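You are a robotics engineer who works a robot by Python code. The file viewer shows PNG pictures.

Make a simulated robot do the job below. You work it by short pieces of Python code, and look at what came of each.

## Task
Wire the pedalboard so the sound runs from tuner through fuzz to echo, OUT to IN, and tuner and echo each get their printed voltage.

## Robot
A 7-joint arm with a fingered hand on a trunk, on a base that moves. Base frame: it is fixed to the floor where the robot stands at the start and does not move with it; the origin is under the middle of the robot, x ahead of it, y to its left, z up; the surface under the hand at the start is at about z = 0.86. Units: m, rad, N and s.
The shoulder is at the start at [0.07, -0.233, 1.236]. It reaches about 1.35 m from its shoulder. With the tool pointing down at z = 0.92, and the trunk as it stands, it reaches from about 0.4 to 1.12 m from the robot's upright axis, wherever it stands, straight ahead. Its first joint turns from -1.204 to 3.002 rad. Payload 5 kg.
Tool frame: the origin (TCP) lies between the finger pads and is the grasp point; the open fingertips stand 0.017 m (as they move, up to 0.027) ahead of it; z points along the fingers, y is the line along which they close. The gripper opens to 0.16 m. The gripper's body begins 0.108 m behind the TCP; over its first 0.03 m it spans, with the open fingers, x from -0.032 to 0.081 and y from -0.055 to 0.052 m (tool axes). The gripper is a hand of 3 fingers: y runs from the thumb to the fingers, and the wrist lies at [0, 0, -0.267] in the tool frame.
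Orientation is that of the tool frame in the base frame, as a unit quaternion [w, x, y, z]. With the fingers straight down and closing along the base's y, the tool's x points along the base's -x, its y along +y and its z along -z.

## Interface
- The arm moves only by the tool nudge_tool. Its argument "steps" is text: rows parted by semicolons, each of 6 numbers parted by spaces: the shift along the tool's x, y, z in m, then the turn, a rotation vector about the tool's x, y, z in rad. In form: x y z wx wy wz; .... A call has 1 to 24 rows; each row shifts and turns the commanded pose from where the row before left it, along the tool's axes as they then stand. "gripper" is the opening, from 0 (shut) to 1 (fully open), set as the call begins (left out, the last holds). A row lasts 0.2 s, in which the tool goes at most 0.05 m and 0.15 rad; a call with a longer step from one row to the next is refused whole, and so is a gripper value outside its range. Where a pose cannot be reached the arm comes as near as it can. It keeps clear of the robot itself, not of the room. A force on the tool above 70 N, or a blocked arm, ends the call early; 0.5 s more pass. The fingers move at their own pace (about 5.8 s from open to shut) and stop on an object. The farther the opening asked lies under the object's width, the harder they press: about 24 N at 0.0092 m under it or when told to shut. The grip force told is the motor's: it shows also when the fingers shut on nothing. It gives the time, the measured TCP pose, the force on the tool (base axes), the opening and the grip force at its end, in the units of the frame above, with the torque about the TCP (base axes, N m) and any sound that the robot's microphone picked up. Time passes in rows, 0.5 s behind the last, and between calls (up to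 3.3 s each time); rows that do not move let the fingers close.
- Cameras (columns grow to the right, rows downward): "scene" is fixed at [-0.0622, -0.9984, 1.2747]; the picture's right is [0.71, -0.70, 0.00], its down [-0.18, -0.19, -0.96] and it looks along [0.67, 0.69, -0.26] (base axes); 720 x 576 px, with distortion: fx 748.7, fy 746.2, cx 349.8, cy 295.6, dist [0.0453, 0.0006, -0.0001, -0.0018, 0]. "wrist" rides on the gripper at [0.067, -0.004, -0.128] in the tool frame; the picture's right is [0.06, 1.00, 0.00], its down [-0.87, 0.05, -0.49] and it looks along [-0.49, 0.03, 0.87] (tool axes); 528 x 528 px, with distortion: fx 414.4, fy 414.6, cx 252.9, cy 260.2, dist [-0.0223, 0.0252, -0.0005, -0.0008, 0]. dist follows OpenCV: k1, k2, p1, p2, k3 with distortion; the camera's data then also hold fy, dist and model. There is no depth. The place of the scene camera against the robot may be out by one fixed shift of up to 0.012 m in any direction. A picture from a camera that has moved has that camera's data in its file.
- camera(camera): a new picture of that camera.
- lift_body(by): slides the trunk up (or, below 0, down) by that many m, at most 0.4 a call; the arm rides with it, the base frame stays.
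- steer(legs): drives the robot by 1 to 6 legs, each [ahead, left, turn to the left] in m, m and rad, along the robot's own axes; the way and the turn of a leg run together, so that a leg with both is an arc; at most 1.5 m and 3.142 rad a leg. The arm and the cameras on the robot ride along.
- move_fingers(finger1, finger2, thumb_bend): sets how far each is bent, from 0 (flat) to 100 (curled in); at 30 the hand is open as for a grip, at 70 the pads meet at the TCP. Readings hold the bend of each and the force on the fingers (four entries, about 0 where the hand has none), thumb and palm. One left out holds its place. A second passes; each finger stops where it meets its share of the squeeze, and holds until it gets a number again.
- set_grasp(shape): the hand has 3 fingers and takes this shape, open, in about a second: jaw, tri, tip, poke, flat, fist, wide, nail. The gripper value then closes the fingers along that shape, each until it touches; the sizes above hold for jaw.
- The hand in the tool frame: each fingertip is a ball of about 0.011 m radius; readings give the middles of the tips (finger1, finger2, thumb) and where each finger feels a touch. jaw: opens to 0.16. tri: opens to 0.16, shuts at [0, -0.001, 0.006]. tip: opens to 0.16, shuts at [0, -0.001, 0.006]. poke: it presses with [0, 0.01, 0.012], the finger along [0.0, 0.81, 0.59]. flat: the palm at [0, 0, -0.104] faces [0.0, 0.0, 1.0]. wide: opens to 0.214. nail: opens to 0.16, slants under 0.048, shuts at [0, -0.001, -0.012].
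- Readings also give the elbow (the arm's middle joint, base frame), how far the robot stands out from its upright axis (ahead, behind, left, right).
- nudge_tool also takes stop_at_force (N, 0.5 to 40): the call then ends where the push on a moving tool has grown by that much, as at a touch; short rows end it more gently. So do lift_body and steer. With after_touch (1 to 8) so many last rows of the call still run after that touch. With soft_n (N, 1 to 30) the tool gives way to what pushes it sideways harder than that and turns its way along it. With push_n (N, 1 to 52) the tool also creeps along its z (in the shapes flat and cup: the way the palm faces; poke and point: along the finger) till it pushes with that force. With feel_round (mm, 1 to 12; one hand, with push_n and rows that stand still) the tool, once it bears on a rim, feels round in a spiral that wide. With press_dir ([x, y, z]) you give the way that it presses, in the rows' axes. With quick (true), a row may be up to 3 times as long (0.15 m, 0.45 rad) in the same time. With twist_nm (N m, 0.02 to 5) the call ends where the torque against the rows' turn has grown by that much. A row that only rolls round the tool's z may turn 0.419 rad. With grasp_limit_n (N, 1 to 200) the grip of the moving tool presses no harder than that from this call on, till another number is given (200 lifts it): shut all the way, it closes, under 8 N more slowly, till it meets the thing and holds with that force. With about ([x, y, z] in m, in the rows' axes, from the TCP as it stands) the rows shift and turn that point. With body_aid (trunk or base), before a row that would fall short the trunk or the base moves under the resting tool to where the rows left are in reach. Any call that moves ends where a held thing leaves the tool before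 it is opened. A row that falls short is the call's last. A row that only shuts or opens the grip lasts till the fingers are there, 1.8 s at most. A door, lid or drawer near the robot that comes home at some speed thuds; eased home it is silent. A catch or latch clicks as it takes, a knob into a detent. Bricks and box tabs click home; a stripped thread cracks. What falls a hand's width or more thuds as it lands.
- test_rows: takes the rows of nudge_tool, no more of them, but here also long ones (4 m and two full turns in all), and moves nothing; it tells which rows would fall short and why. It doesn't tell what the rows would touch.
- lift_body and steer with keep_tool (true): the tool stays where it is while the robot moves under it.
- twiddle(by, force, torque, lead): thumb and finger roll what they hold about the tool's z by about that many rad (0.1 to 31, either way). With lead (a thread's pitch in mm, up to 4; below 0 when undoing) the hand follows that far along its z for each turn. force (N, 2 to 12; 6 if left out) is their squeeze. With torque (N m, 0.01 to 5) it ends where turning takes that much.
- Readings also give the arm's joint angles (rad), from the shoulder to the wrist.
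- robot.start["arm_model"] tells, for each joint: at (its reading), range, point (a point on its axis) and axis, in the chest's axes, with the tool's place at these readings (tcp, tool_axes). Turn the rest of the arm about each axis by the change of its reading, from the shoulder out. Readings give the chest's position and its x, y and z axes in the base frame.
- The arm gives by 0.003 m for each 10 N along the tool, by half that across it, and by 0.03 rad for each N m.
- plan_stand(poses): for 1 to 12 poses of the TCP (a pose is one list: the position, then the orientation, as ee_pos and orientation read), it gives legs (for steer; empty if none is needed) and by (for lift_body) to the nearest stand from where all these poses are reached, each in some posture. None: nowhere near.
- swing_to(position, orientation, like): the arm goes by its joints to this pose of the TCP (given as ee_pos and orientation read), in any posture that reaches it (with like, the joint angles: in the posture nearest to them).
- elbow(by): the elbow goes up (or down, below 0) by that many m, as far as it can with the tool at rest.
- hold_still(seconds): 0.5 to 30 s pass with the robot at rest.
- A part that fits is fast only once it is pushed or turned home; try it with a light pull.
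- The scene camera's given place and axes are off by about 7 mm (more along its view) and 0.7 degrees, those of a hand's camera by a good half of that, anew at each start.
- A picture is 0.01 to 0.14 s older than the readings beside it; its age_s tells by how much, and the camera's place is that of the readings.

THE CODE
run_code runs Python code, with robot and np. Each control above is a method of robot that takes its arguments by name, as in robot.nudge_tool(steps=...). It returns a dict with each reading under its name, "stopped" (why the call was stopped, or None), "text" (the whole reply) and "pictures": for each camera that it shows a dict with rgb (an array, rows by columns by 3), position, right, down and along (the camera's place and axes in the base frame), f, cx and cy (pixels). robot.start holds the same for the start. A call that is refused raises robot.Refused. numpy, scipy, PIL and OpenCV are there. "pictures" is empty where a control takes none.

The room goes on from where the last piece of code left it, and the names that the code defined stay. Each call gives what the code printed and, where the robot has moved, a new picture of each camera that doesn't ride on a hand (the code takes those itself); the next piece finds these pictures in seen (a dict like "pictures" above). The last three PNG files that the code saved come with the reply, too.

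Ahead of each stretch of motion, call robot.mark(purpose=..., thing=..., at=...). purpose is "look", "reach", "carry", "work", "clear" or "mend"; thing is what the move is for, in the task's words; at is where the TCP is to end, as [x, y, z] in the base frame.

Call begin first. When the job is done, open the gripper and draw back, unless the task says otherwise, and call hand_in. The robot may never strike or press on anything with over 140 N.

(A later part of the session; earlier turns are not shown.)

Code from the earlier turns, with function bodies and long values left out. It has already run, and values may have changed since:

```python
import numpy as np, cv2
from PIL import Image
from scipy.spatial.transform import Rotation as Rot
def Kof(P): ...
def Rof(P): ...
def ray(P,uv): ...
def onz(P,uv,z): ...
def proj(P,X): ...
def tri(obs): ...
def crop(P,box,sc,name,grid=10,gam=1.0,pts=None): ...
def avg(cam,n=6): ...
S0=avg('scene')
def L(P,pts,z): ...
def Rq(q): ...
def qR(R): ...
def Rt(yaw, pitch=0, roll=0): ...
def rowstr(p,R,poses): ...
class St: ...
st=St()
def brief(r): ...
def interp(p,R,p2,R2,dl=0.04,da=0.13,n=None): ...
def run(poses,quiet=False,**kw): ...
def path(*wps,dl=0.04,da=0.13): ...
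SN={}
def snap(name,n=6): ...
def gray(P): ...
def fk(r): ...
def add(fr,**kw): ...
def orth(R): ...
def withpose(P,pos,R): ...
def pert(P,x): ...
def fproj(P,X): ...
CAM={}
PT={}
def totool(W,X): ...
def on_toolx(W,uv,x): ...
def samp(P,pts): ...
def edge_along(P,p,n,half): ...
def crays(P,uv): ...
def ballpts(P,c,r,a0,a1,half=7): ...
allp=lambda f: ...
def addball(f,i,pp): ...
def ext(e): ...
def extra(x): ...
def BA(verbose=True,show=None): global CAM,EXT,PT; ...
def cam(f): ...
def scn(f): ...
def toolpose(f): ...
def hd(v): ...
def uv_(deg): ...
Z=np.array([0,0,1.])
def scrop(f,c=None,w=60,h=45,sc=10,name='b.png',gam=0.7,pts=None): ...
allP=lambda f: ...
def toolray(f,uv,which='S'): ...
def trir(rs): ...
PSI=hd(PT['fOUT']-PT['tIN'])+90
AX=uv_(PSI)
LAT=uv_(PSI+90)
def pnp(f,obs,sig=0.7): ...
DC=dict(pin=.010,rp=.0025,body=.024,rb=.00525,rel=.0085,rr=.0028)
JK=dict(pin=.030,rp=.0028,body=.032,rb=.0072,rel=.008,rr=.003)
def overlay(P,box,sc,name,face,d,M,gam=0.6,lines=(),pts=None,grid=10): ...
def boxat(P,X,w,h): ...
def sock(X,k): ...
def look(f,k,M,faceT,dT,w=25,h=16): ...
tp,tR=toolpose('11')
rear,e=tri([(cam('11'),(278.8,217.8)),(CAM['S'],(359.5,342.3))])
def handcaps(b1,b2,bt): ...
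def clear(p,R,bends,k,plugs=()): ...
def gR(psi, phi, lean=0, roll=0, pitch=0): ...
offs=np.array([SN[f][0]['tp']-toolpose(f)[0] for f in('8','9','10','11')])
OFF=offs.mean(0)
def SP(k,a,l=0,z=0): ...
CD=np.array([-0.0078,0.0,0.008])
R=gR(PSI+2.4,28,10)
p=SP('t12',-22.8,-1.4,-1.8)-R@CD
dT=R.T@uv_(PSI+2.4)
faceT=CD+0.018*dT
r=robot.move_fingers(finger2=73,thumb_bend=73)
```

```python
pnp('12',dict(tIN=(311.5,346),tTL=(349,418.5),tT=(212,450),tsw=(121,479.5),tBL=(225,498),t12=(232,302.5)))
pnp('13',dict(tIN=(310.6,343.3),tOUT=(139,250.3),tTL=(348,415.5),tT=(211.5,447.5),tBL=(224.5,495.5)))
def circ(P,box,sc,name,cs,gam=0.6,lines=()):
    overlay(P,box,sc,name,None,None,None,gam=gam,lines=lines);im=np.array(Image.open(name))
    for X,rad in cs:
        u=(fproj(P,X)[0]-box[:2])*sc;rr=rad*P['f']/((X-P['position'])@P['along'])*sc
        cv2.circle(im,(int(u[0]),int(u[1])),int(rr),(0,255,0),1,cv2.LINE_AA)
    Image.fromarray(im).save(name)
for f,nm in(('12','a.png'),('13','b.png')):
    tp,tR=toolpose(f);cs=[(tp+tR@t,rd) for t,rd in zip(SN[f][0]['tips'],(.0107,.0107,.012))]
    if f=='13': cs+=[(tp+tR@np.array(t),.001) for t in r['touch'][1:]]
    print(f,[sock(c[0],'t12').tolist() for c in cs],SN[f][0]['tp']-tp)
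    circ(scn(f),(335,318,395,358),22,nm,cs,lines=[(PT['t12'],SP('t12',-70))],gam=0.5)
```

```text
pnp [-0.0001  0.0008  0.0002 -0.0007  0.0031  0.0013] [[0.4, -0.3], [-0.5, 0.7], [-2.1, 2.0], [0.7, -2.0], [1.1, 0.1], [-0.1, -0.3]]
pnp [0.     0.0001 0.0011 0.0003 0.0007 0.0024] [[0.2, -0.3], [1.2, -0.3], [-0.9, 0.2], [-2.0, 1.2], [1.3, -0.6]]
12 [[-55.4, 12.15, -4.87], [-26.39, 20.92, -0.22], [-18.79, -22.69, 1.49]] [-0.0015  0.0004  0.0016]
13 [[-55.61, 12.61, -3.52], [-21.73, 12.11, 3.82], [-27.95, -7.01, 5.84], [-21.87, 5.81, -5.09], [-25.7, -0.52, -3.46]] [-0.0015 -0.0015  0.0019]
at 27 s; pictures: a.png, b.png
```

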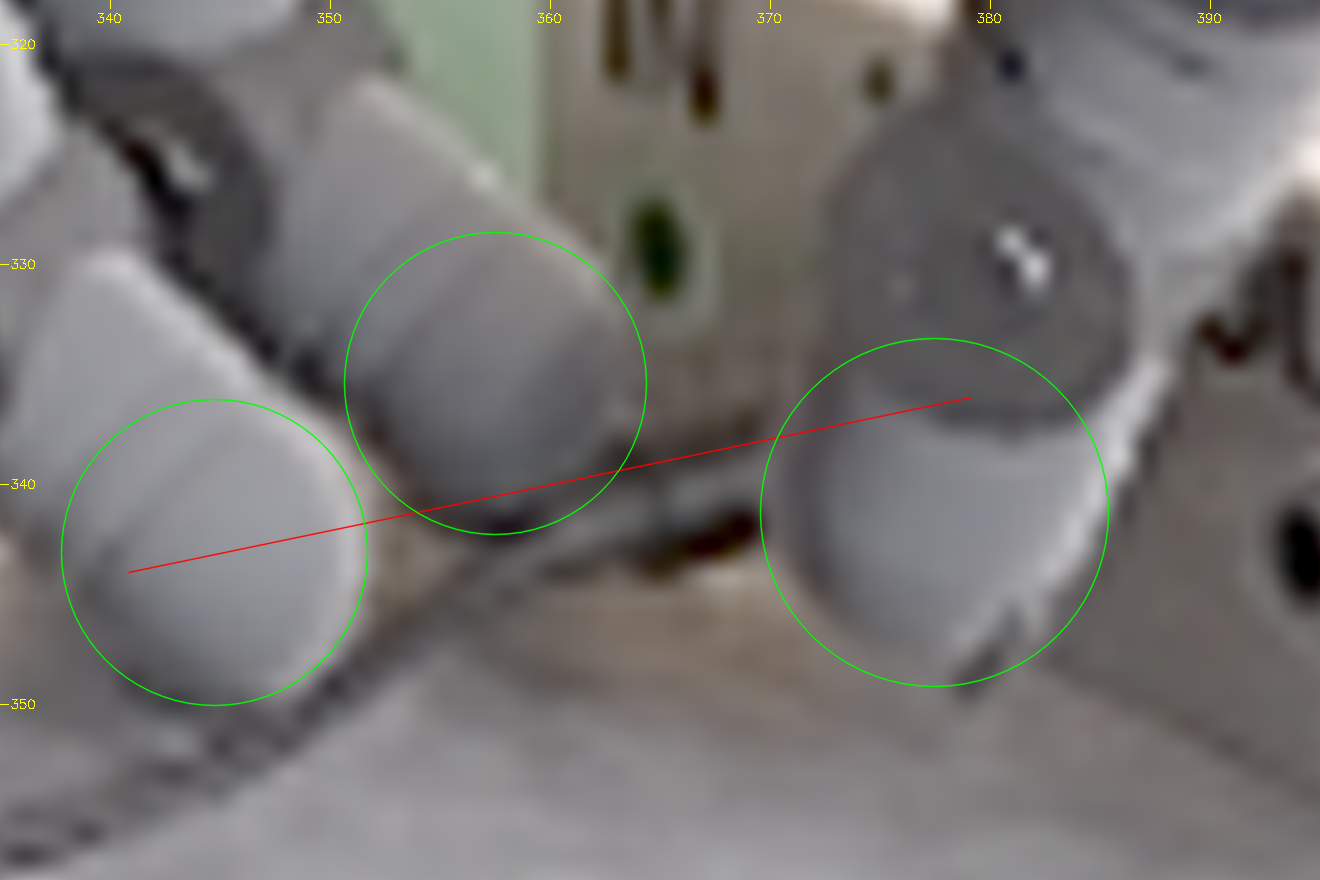

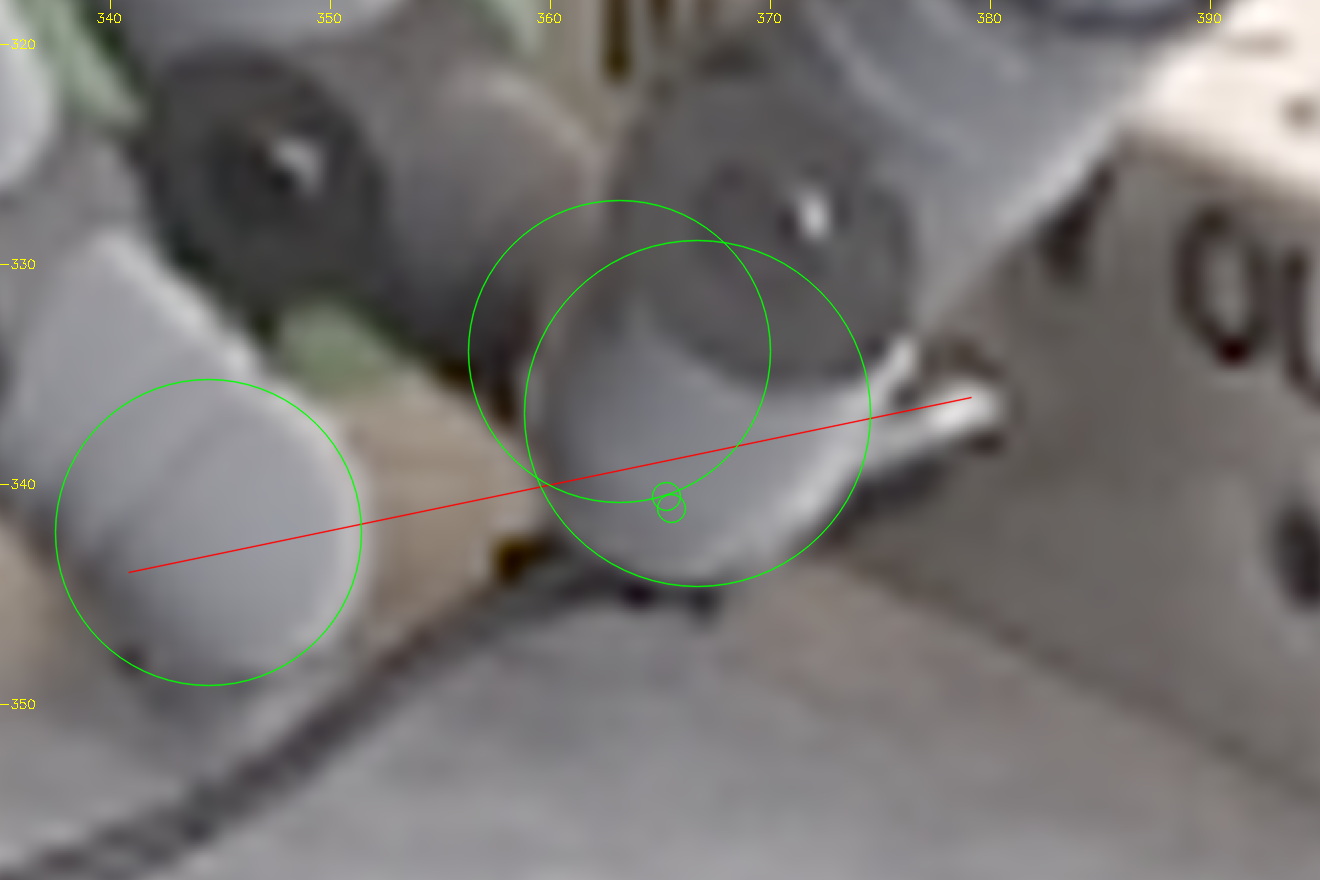

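```python
rear,e=tri([(cam('13'),(291,229)),(CAM['S'],(359,343.7))]);rs_=sock(rear,'t12');print('rear',rs_,e)
d=SP('t12',1.5)-rear;d/=np.linalg.norm(d)
def rotbetween(a,b):
    c=np.cross(a,b);return Rot.from_rotvec(c/np.linalg.norm(c)*np.arctan2(np.linalg.norm(c),a@b)).as_matrix()
Q=rotbetween(d,AX);tp,tR=toolpose('13');piv=SP('t12',1.5)
p2=st.p+(Q@(tp-piv)+piv-tp);R2=Q@st.R;print((p2-st.p)*1000,np.degrees(Rot.from_matrix(Q).as_rotvec()))
robot.mark(purpose='work',thing='press plug home in tuner 12 V socket',at=(p2+0.005*AX).tolist())
r=run(path((p2,R2),(p2+0.0055*AX,None,0.0011),da=0.05),stop_at_force=15.0)
W,S=snap('14'); dT=tR.T@d; faceT=tR.T@(rear+0.033*d-tp); look('14','t12',DC,faceT,dT)
```

```text
rear [-36.97   1.26  -6.2 ] [0.4, 0.4]
[ 1.3487 -1.3055  4.9554] [1.8368 8.9622 1.8612]
t 29.2 p [0.7104, -0.2325, 0.9062] ypr [20.5   0.78  0.44] F [-6.0, 1.6, 0.7] T [0.04, 0.12, 0.06] gap 0.0197 gf 9.7 stop None
   tips [[0.015, 0.0273, 0.0059], [-0.0142, 0.0094, 0.0038], [-0.0001, -0.0041, 0.0011]] ff [0.0, 10.0, 0.0, 0.0, 10.6, 0.1] q [2.068, 0.679, -2.204, 1.983, -1.129, 0.218, 0.876]
    touch : [None, [-0.0102, 0.0047, 0.0127], [-0.0052, -0.0022, 0.0122]]
    joints allow a turn about the tool's z of : [2.094, -3.84]
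face [-1.4  -0.97 -1.71] dir [0.1 0.1]
at 29 s; pictures: scene, a.png, b.png
```

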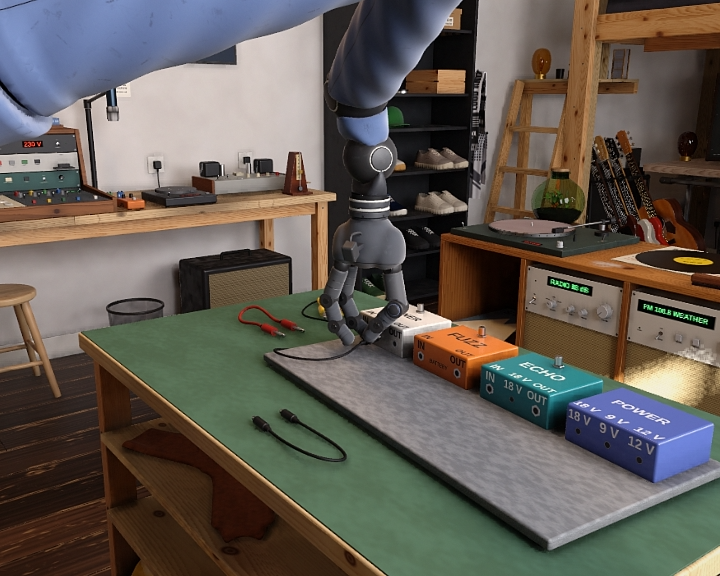

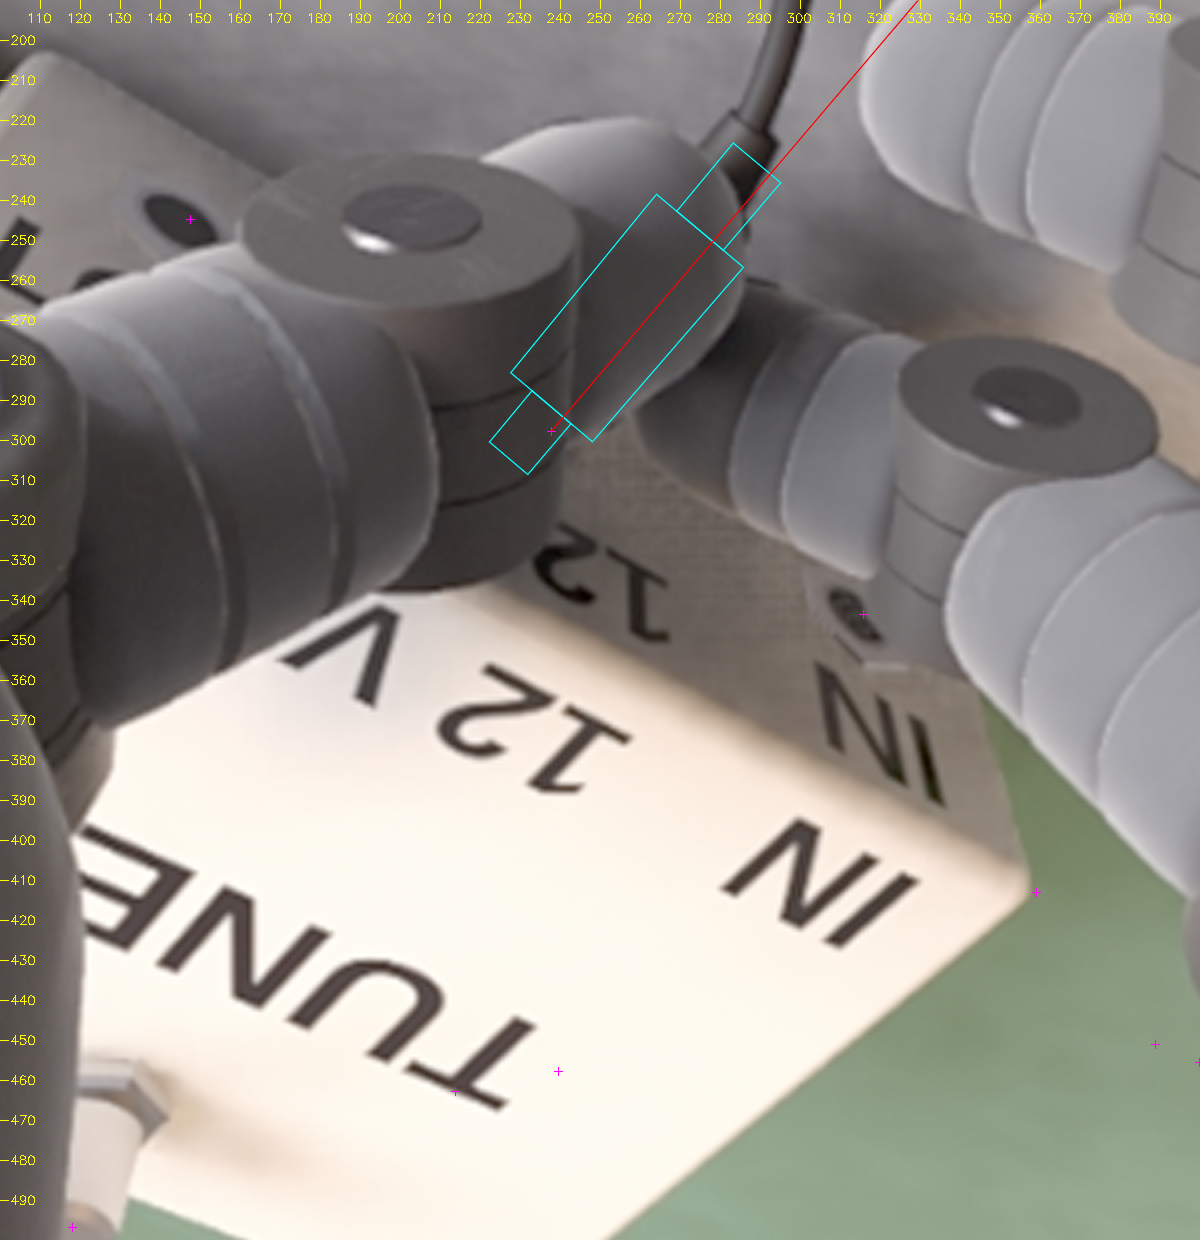

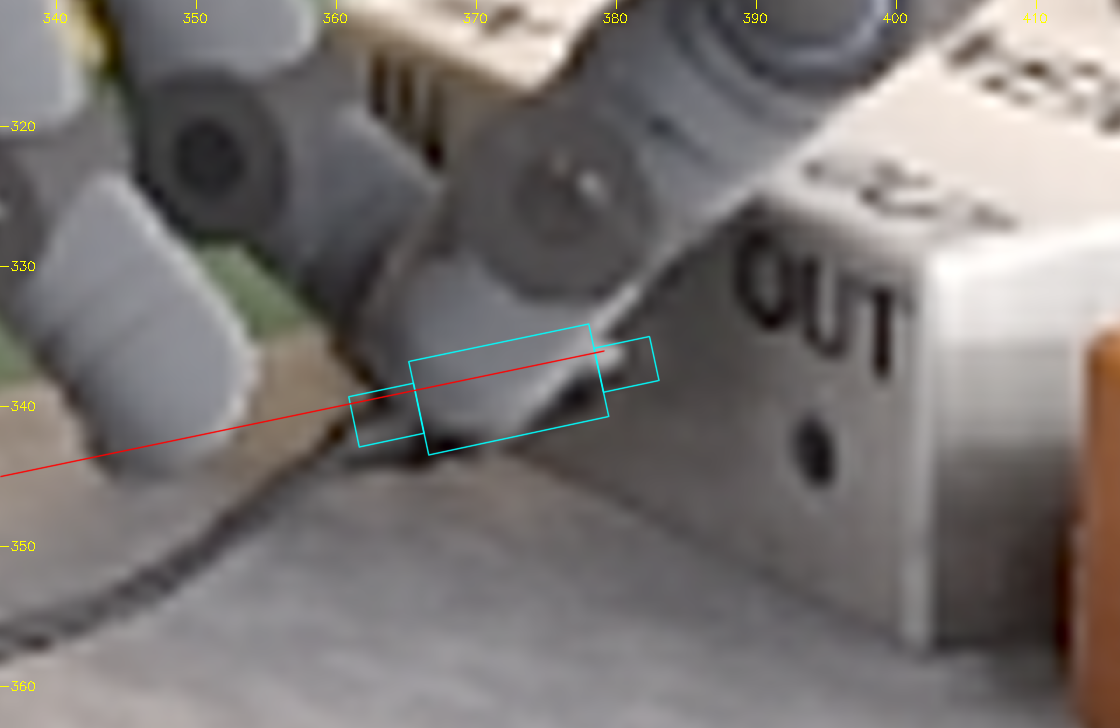

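```python
pnp('14',dict(tIN=(313.8,344),tOUT=(145,245.3),tTL=(358.3,412.5),tT=(214.8,461.8)))
tp,tR=toolpose('14')
rear,e=tri([(cam('14'),(288.8,221.5)),(CAM['S'],(360.3,342.4))]);print('rear',sock(rear,'t12'),e,tR.T@(rear-tp))
cs=[(tp+tR@t,rd) for t,rd in zip(SN['14'][0]['tips'],(.0107,.0107,.012))]+[(tp+tR@np.array(t),.001) for t in r['touch'][1:]]
print([sock(c[0],'t12').tolist() for c in cs],SN['14'][0]['tp']-tp,st.p-tp,sock(tp+tR@faceT,'t12'))
circ(scn('14'),(335,318,395,358),22,'a.png',cs[3:],lines=[(PT['t12'],SP('t12',-70))],gam=0.5)
```

```text
pnp [ 0.0005 -0.0002 -0.0003 -0.0009  0.0003  0.0036] [[0.7, -0.7], [1.1, -0.1], [-0.4, -0.0], [-1.6, 0.8]]
rear [-36.66  -2.49  -2.92] [0.1, 0.1] [0.0077 0.0078 0.0129]
[[-53.19, 10.11, 4.14], [-18.96, 10.33, 6.52], [-23.81, -8.63, 8.88], [-19.8, 4.37, -2.48], [-20.4, -4.14, -2.12]] [-0.0011 -0.0021  0.0022] [ 0.0012 -0.0029  0.0014] [-1.87 -0.66 -1.5 ]
at 29 s; pictures: a.png
```

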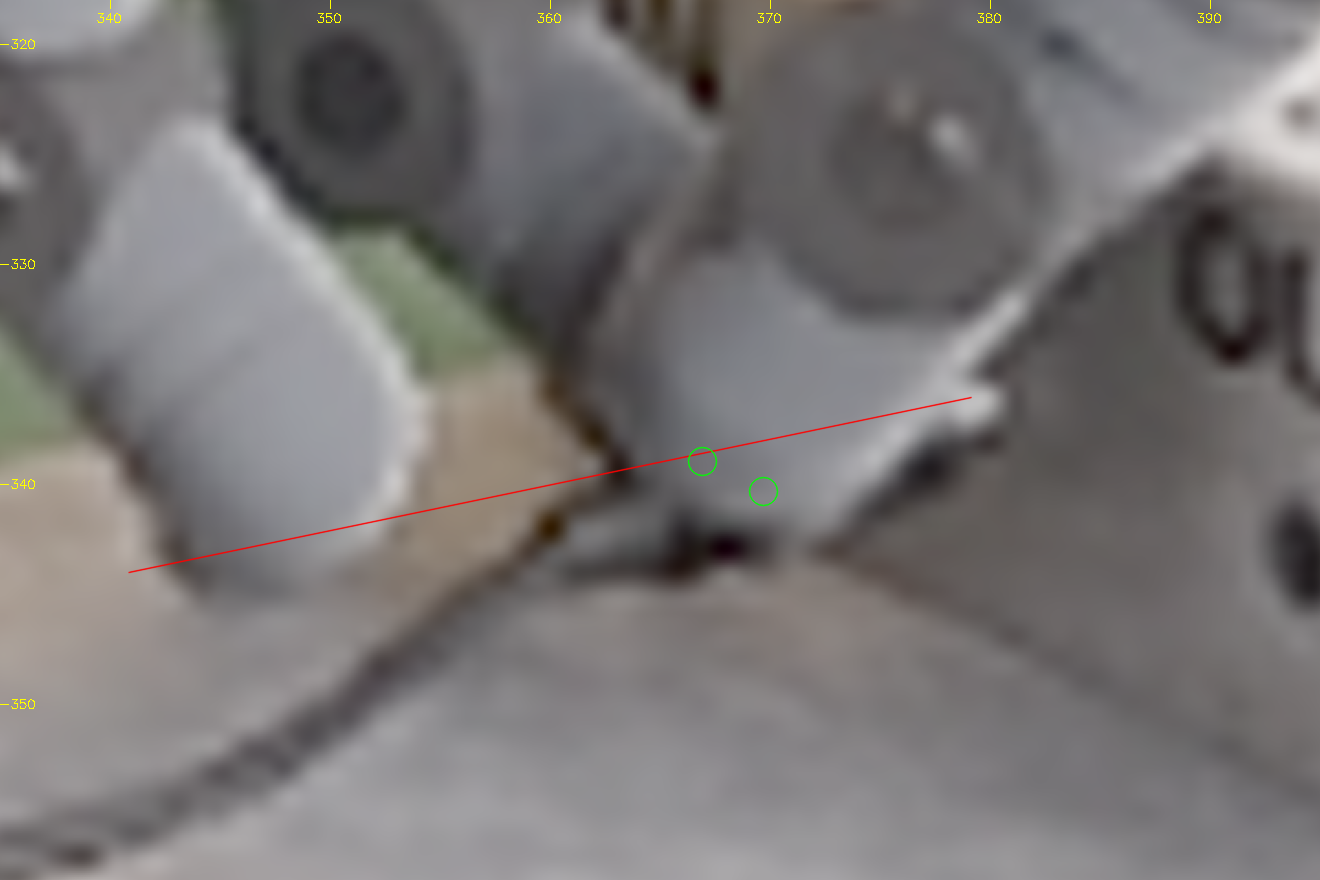

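```python
pa=st.p+0.0017*Z+0.0014*LAT
r=run(path((pa-0.0005*AX,None,0.0012),(pa+0.002*AX,None,0.0009))+[(pa+0.002*AX,st.R)]*2,stop_at_force=12.0)
W,S=snap('15'); look('15','t12',DC,faceT,dT)
```

```text
t 30.8 p [0.7139, -0.2301, 0.9066] ypr [20.51  0.65  0.35] F [-6.4, 0.5, 0.0] T [-0.01, 0.07, 0.06] gap 0.0197 gf 11.0 stop None
   tips [[0.015, 0.0273, 0.0059], [-0.0142, 0.0094, 0.0038], [0.0003, -0.0048, 0.0009]] ff [0.0, 10.3, 0.1, 0.0, 12.0, 0.0] q [2.066, 0.677, -2.203, 1.977, -1.131, 0.222, 0.874]
    mean force : [-6.8, 0.75, -0.07]
    touch : [None, [-0.0105, 0.0045, 0.0132], [-0.0061, -0.002, 0.0121]]
    joints allow a turn about the tool's z of : [2.094, -3.84]
face [-0.19 -0.4  -0.87] dir [ 0.1 -0.1]
at 31 s; pictures: scene, a.png, b.png
```

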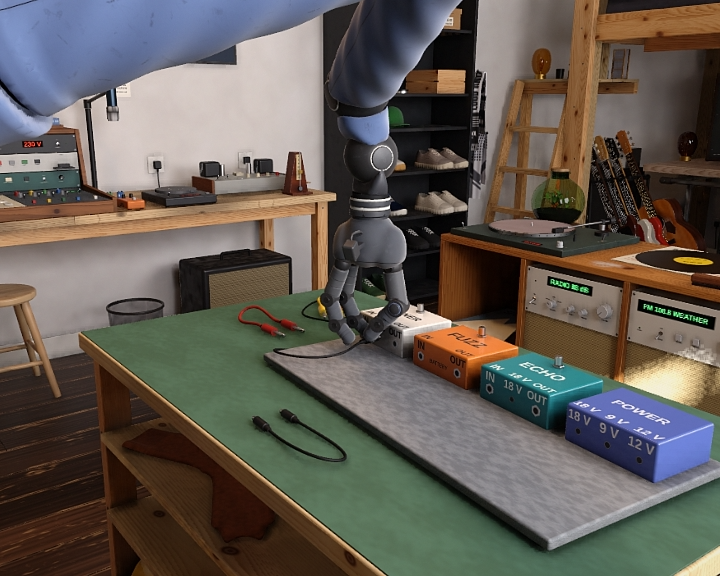

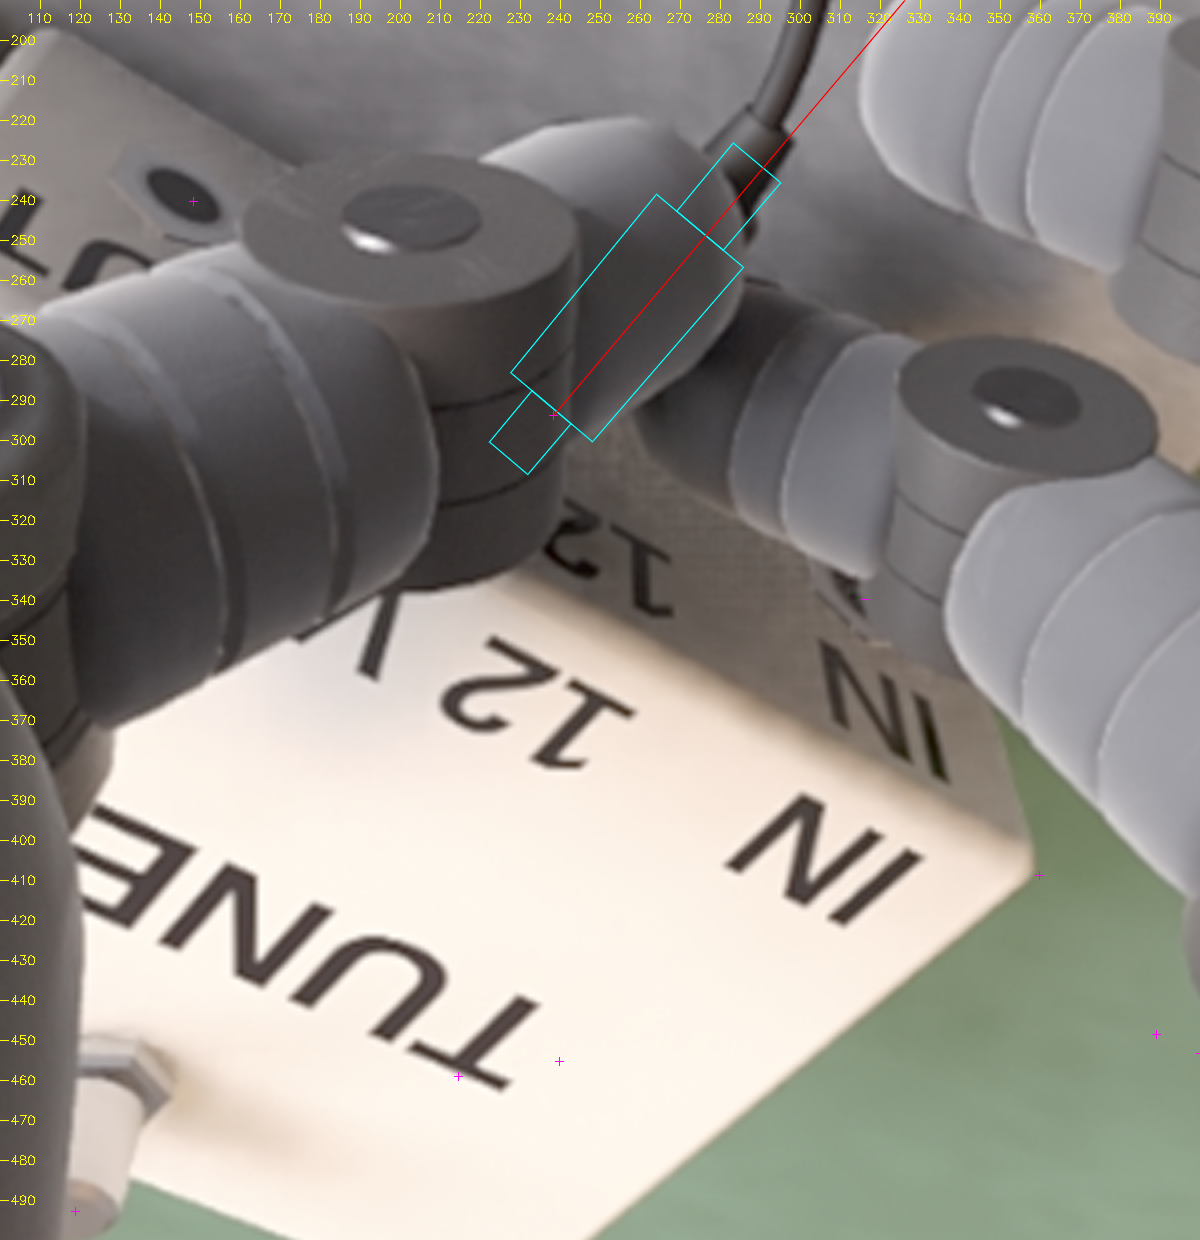

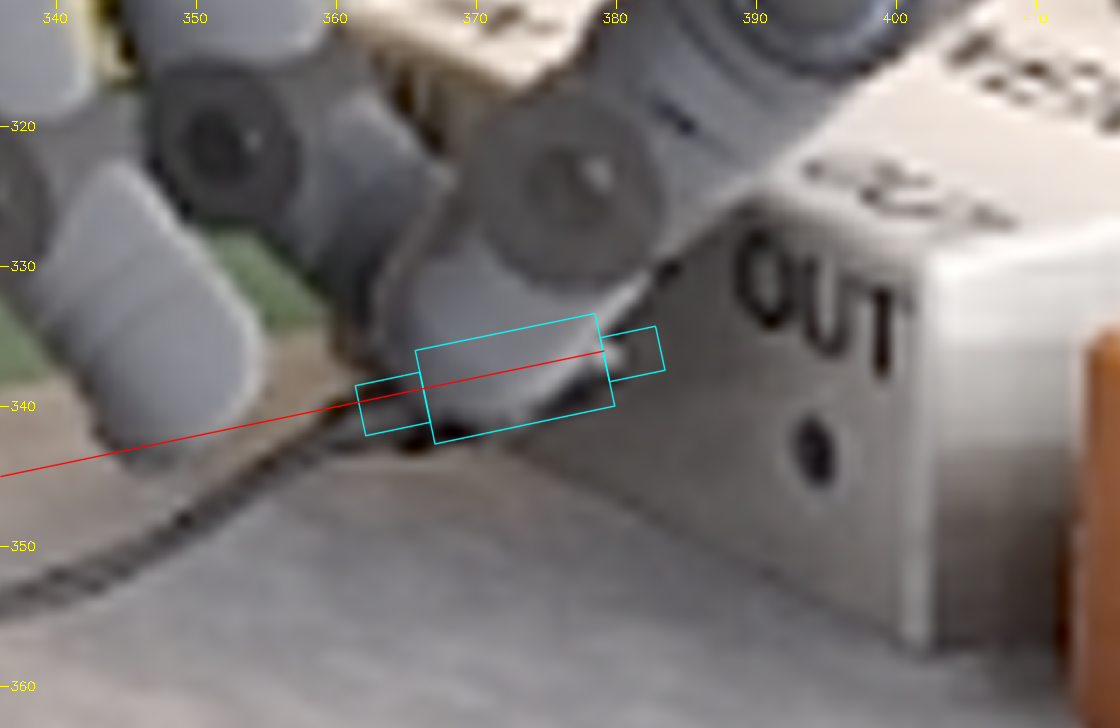

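```python
r=robot.move_fingers(finger2=77,thumb_bend=76); st.last=r; brief(r); print(r['bend'])
W,S=snap('16'); look('16','t12',DC,faceT,dT)
```

```text
t 31.7 p [0.7136, -0.2326, 0.9078] ypr [20.39  0.87  0.31] F [-3.2, -4.0, 0.2] T [-0.02, 0.03, -0.05] gap 0.0175 gf 20.9 stop None
   tips [[0.015, 0.0273, 0.0059], [-0.0152, 0.0114, 0.0048], [-0.0001, -0.0017, 0.0]] ff [0.1, 18.8, 0.0, 0.1, 23.3, 0.0] q [2.068, 0.677, -2.204, 1.977, -1.133, 0.22, 0.876]
    mean force : [-5.25, -1.16, -0.22]
    touch : [None, [-0.0108, 0.0077, 0.0125], [-0.0066, -0.0017, 0.0135]]
[62.0, 70.0, 75.0]
face [ 2.15 -2.15  0.65] dir [-0.1  0.2]
at 32 s; pictures: scene, a.png, b.png
```

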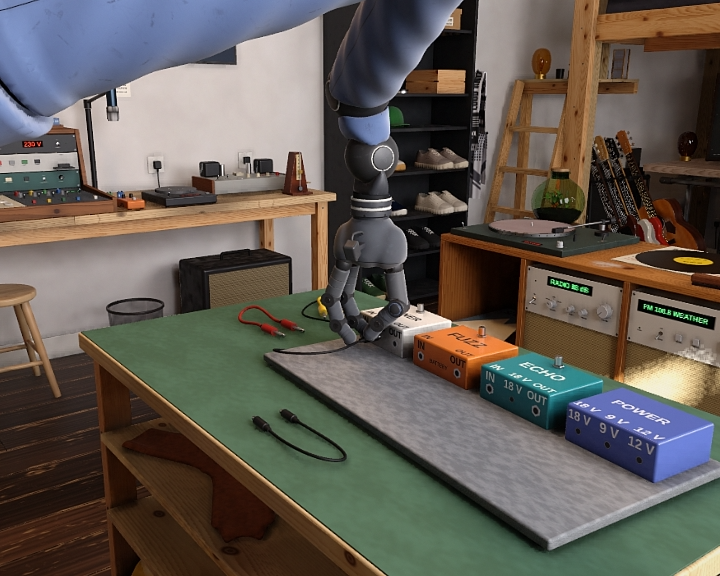

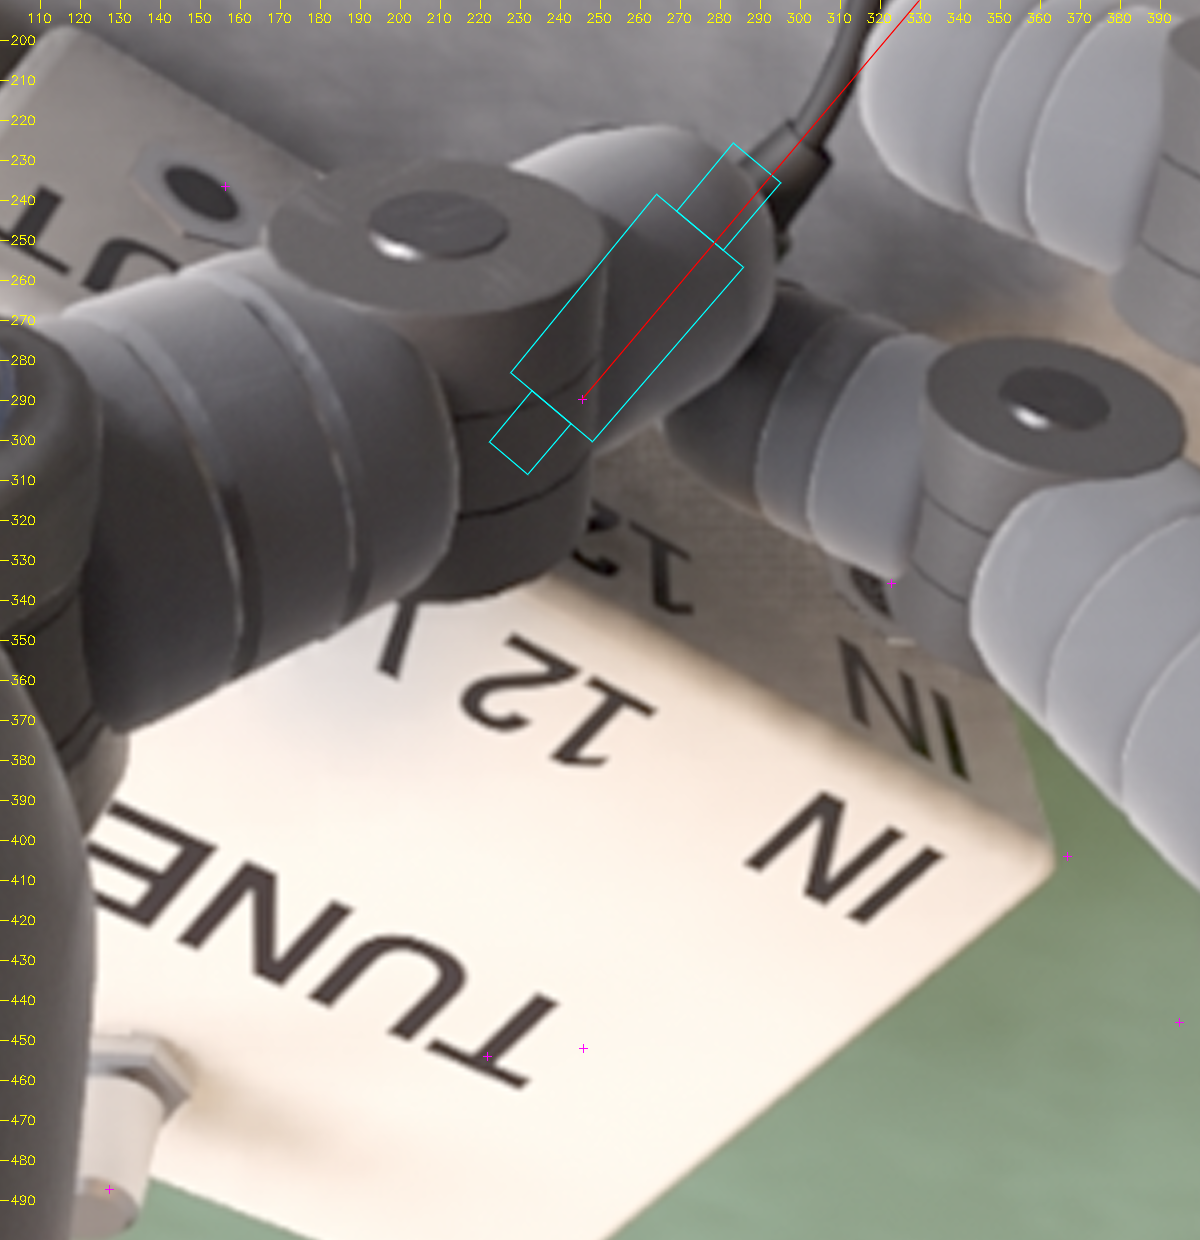

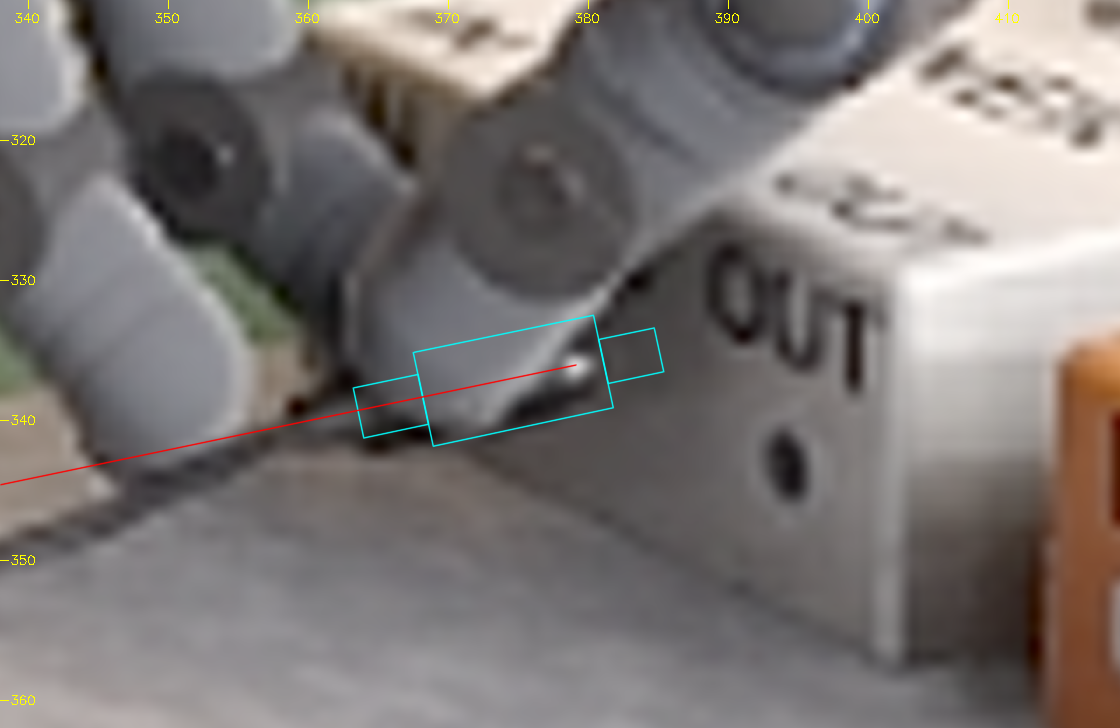

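```python
def FS(r):
    F=np.array(r.get('mean force',r['wrist_force']));print('   F along,lat,z',np.round([F@AX,F@LAT,F[2]],1))
pa=st.p-0.002*LAT
r=run(path((pa,None,0.002),(pa+0.005*AX,None,0.001))+[(pa+0.005*AX,st.R)]*2,stop_at_force=16.0);FS(r)
W,S=snap('17'); look('17','t12',DC,faceT,dT)
```

```text
t 33.7 p [0.7164, -0.235, 0.9066] ypr [20.62  0.65  0.35] F [-10.8, -2.0, 1.5] T [0.0, 0.07, 0.05] gap 0.0169 gf 18.2 stop None
   tips [[0.0157, 0.0269, 0.0071], [-0.0148, 0.0138, 0.0056], [-0.0004, -0.0008, 0.0001]] ff [0.1, 17.7, 0.0, 0.0, 19.5, 0.1] q [2.065, 0.677, -2.204, 1.967, -1.134, 0.227, 0.862]
    mean force : [-10.82, -2.42, 1.98]
    touch : [None, [-0.0112, 0.0091, 0.0105], [-0.0064, 0.0002, 0.0126]]
    joints allow a turn about the tool's z of : [2.094, -3.84]
   F along,lat,z [-10.1  -4.5   2. ]
face [ 3.05 -4.3   0.72] dir [ 0.1 -0.1]
at 34 s; pictures: scene, a.png, b.png
```

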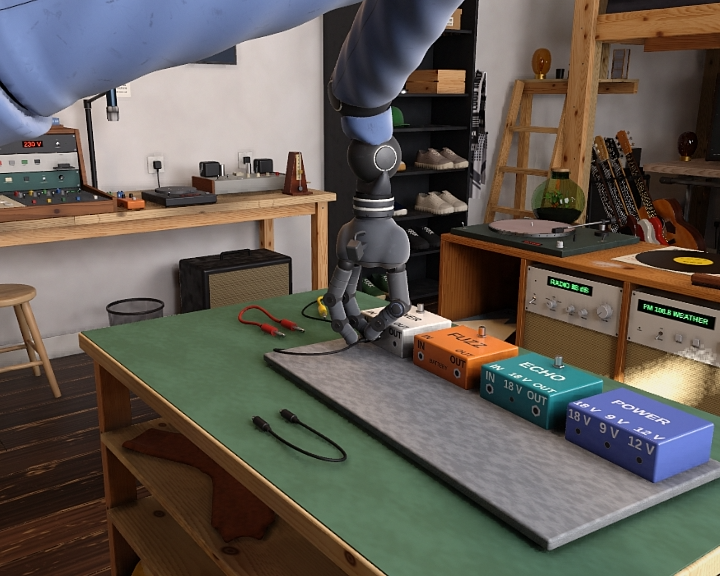

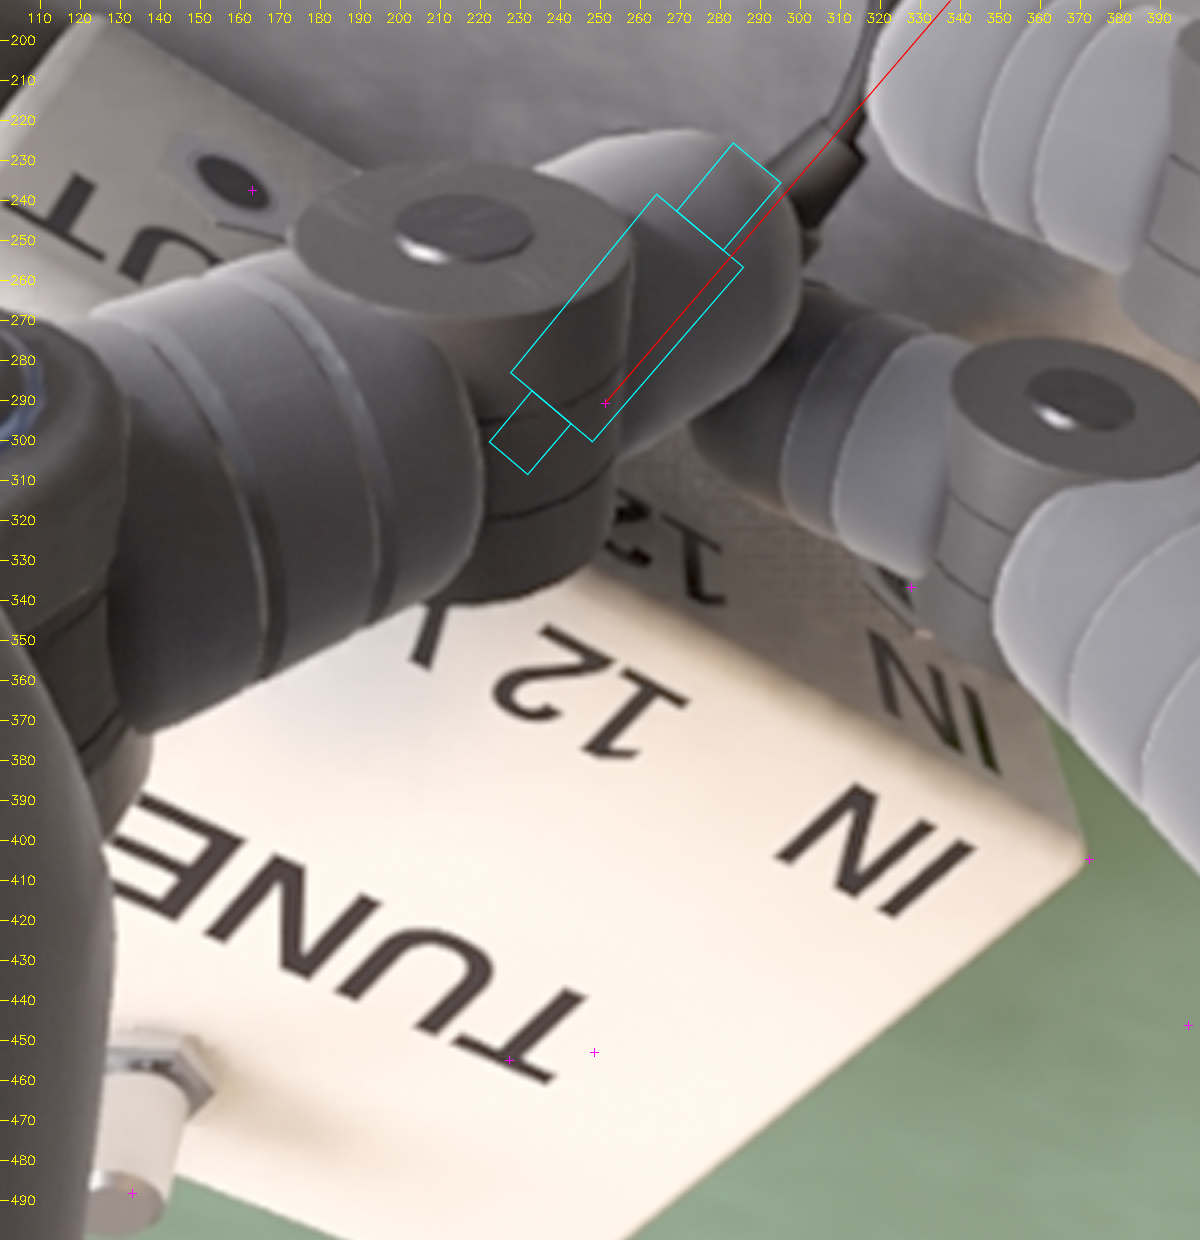

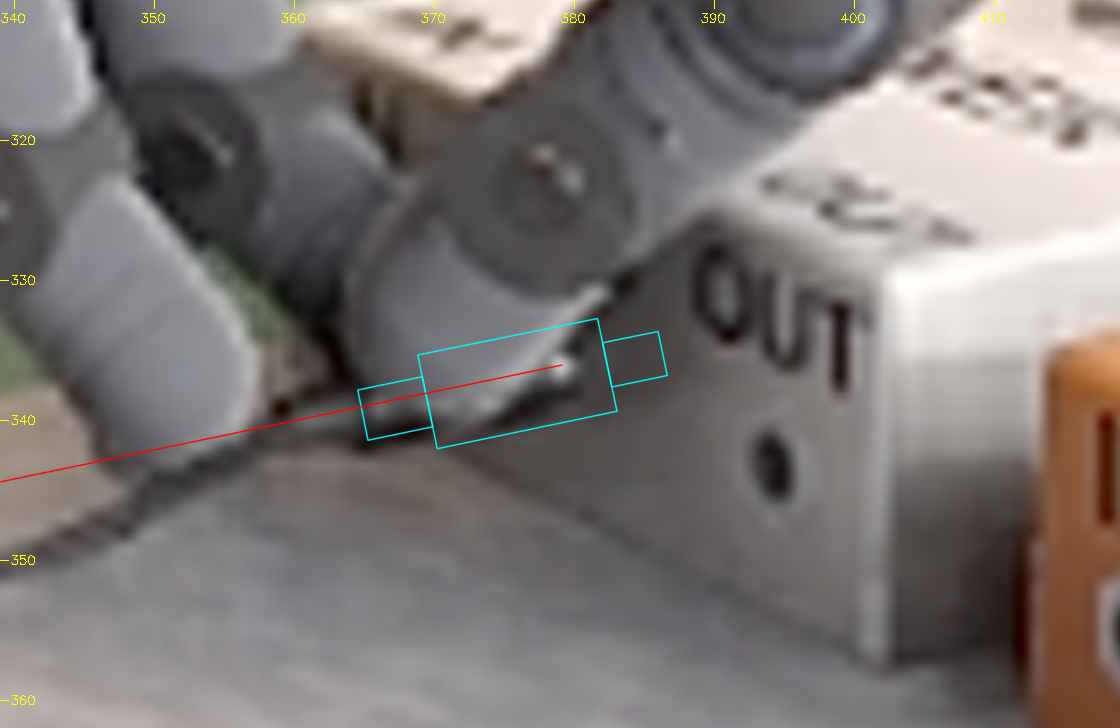

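```python
pa=st.p-0.0042*LAT+0.0022*AX+0.0008*Z
r=run(path((pa,None,0.001))+[(pa,st.R)]*2);FS(r)
W,S=snap('18'); look('18','t12',DC,faceT,dT)
```

```text
t 35.2 p [0.7177, -0.2374, 0.9073] ypr [20.39  0.87  0.31] F [-8.4, 2.4, 2.3] T [-0.03, 0.01, 0.02] gap 0.0162 gf 18.6 stop None
   tips [[0.015, 0.0283, 0.0065], [-0.0146, 0.0152, 0.005], [0.0007, 0.0024, -0.0006]] ff [0.1, 17.6, 0.0, 0.0, 19.7, 0.0] q [2.077, 0.677, -2.22, 1.967, -1.121, 0.227, 0.859]
    mean force : [-9.47, 3.28, 1.42]
    touch : [None, [-0.0116, 0.0096, 0.0105], [-0.0074, 0.0011, 0.013]]
    joints allow a turn about the tool's z of : [2.094, -3.84]
   F along,lat,z [-9.9  1.3  1.4]
face [ 6.81 -6.07  1.8 ] dir [0.  0.1]
at 35 s; pictures: scene, a.png, b.png
```

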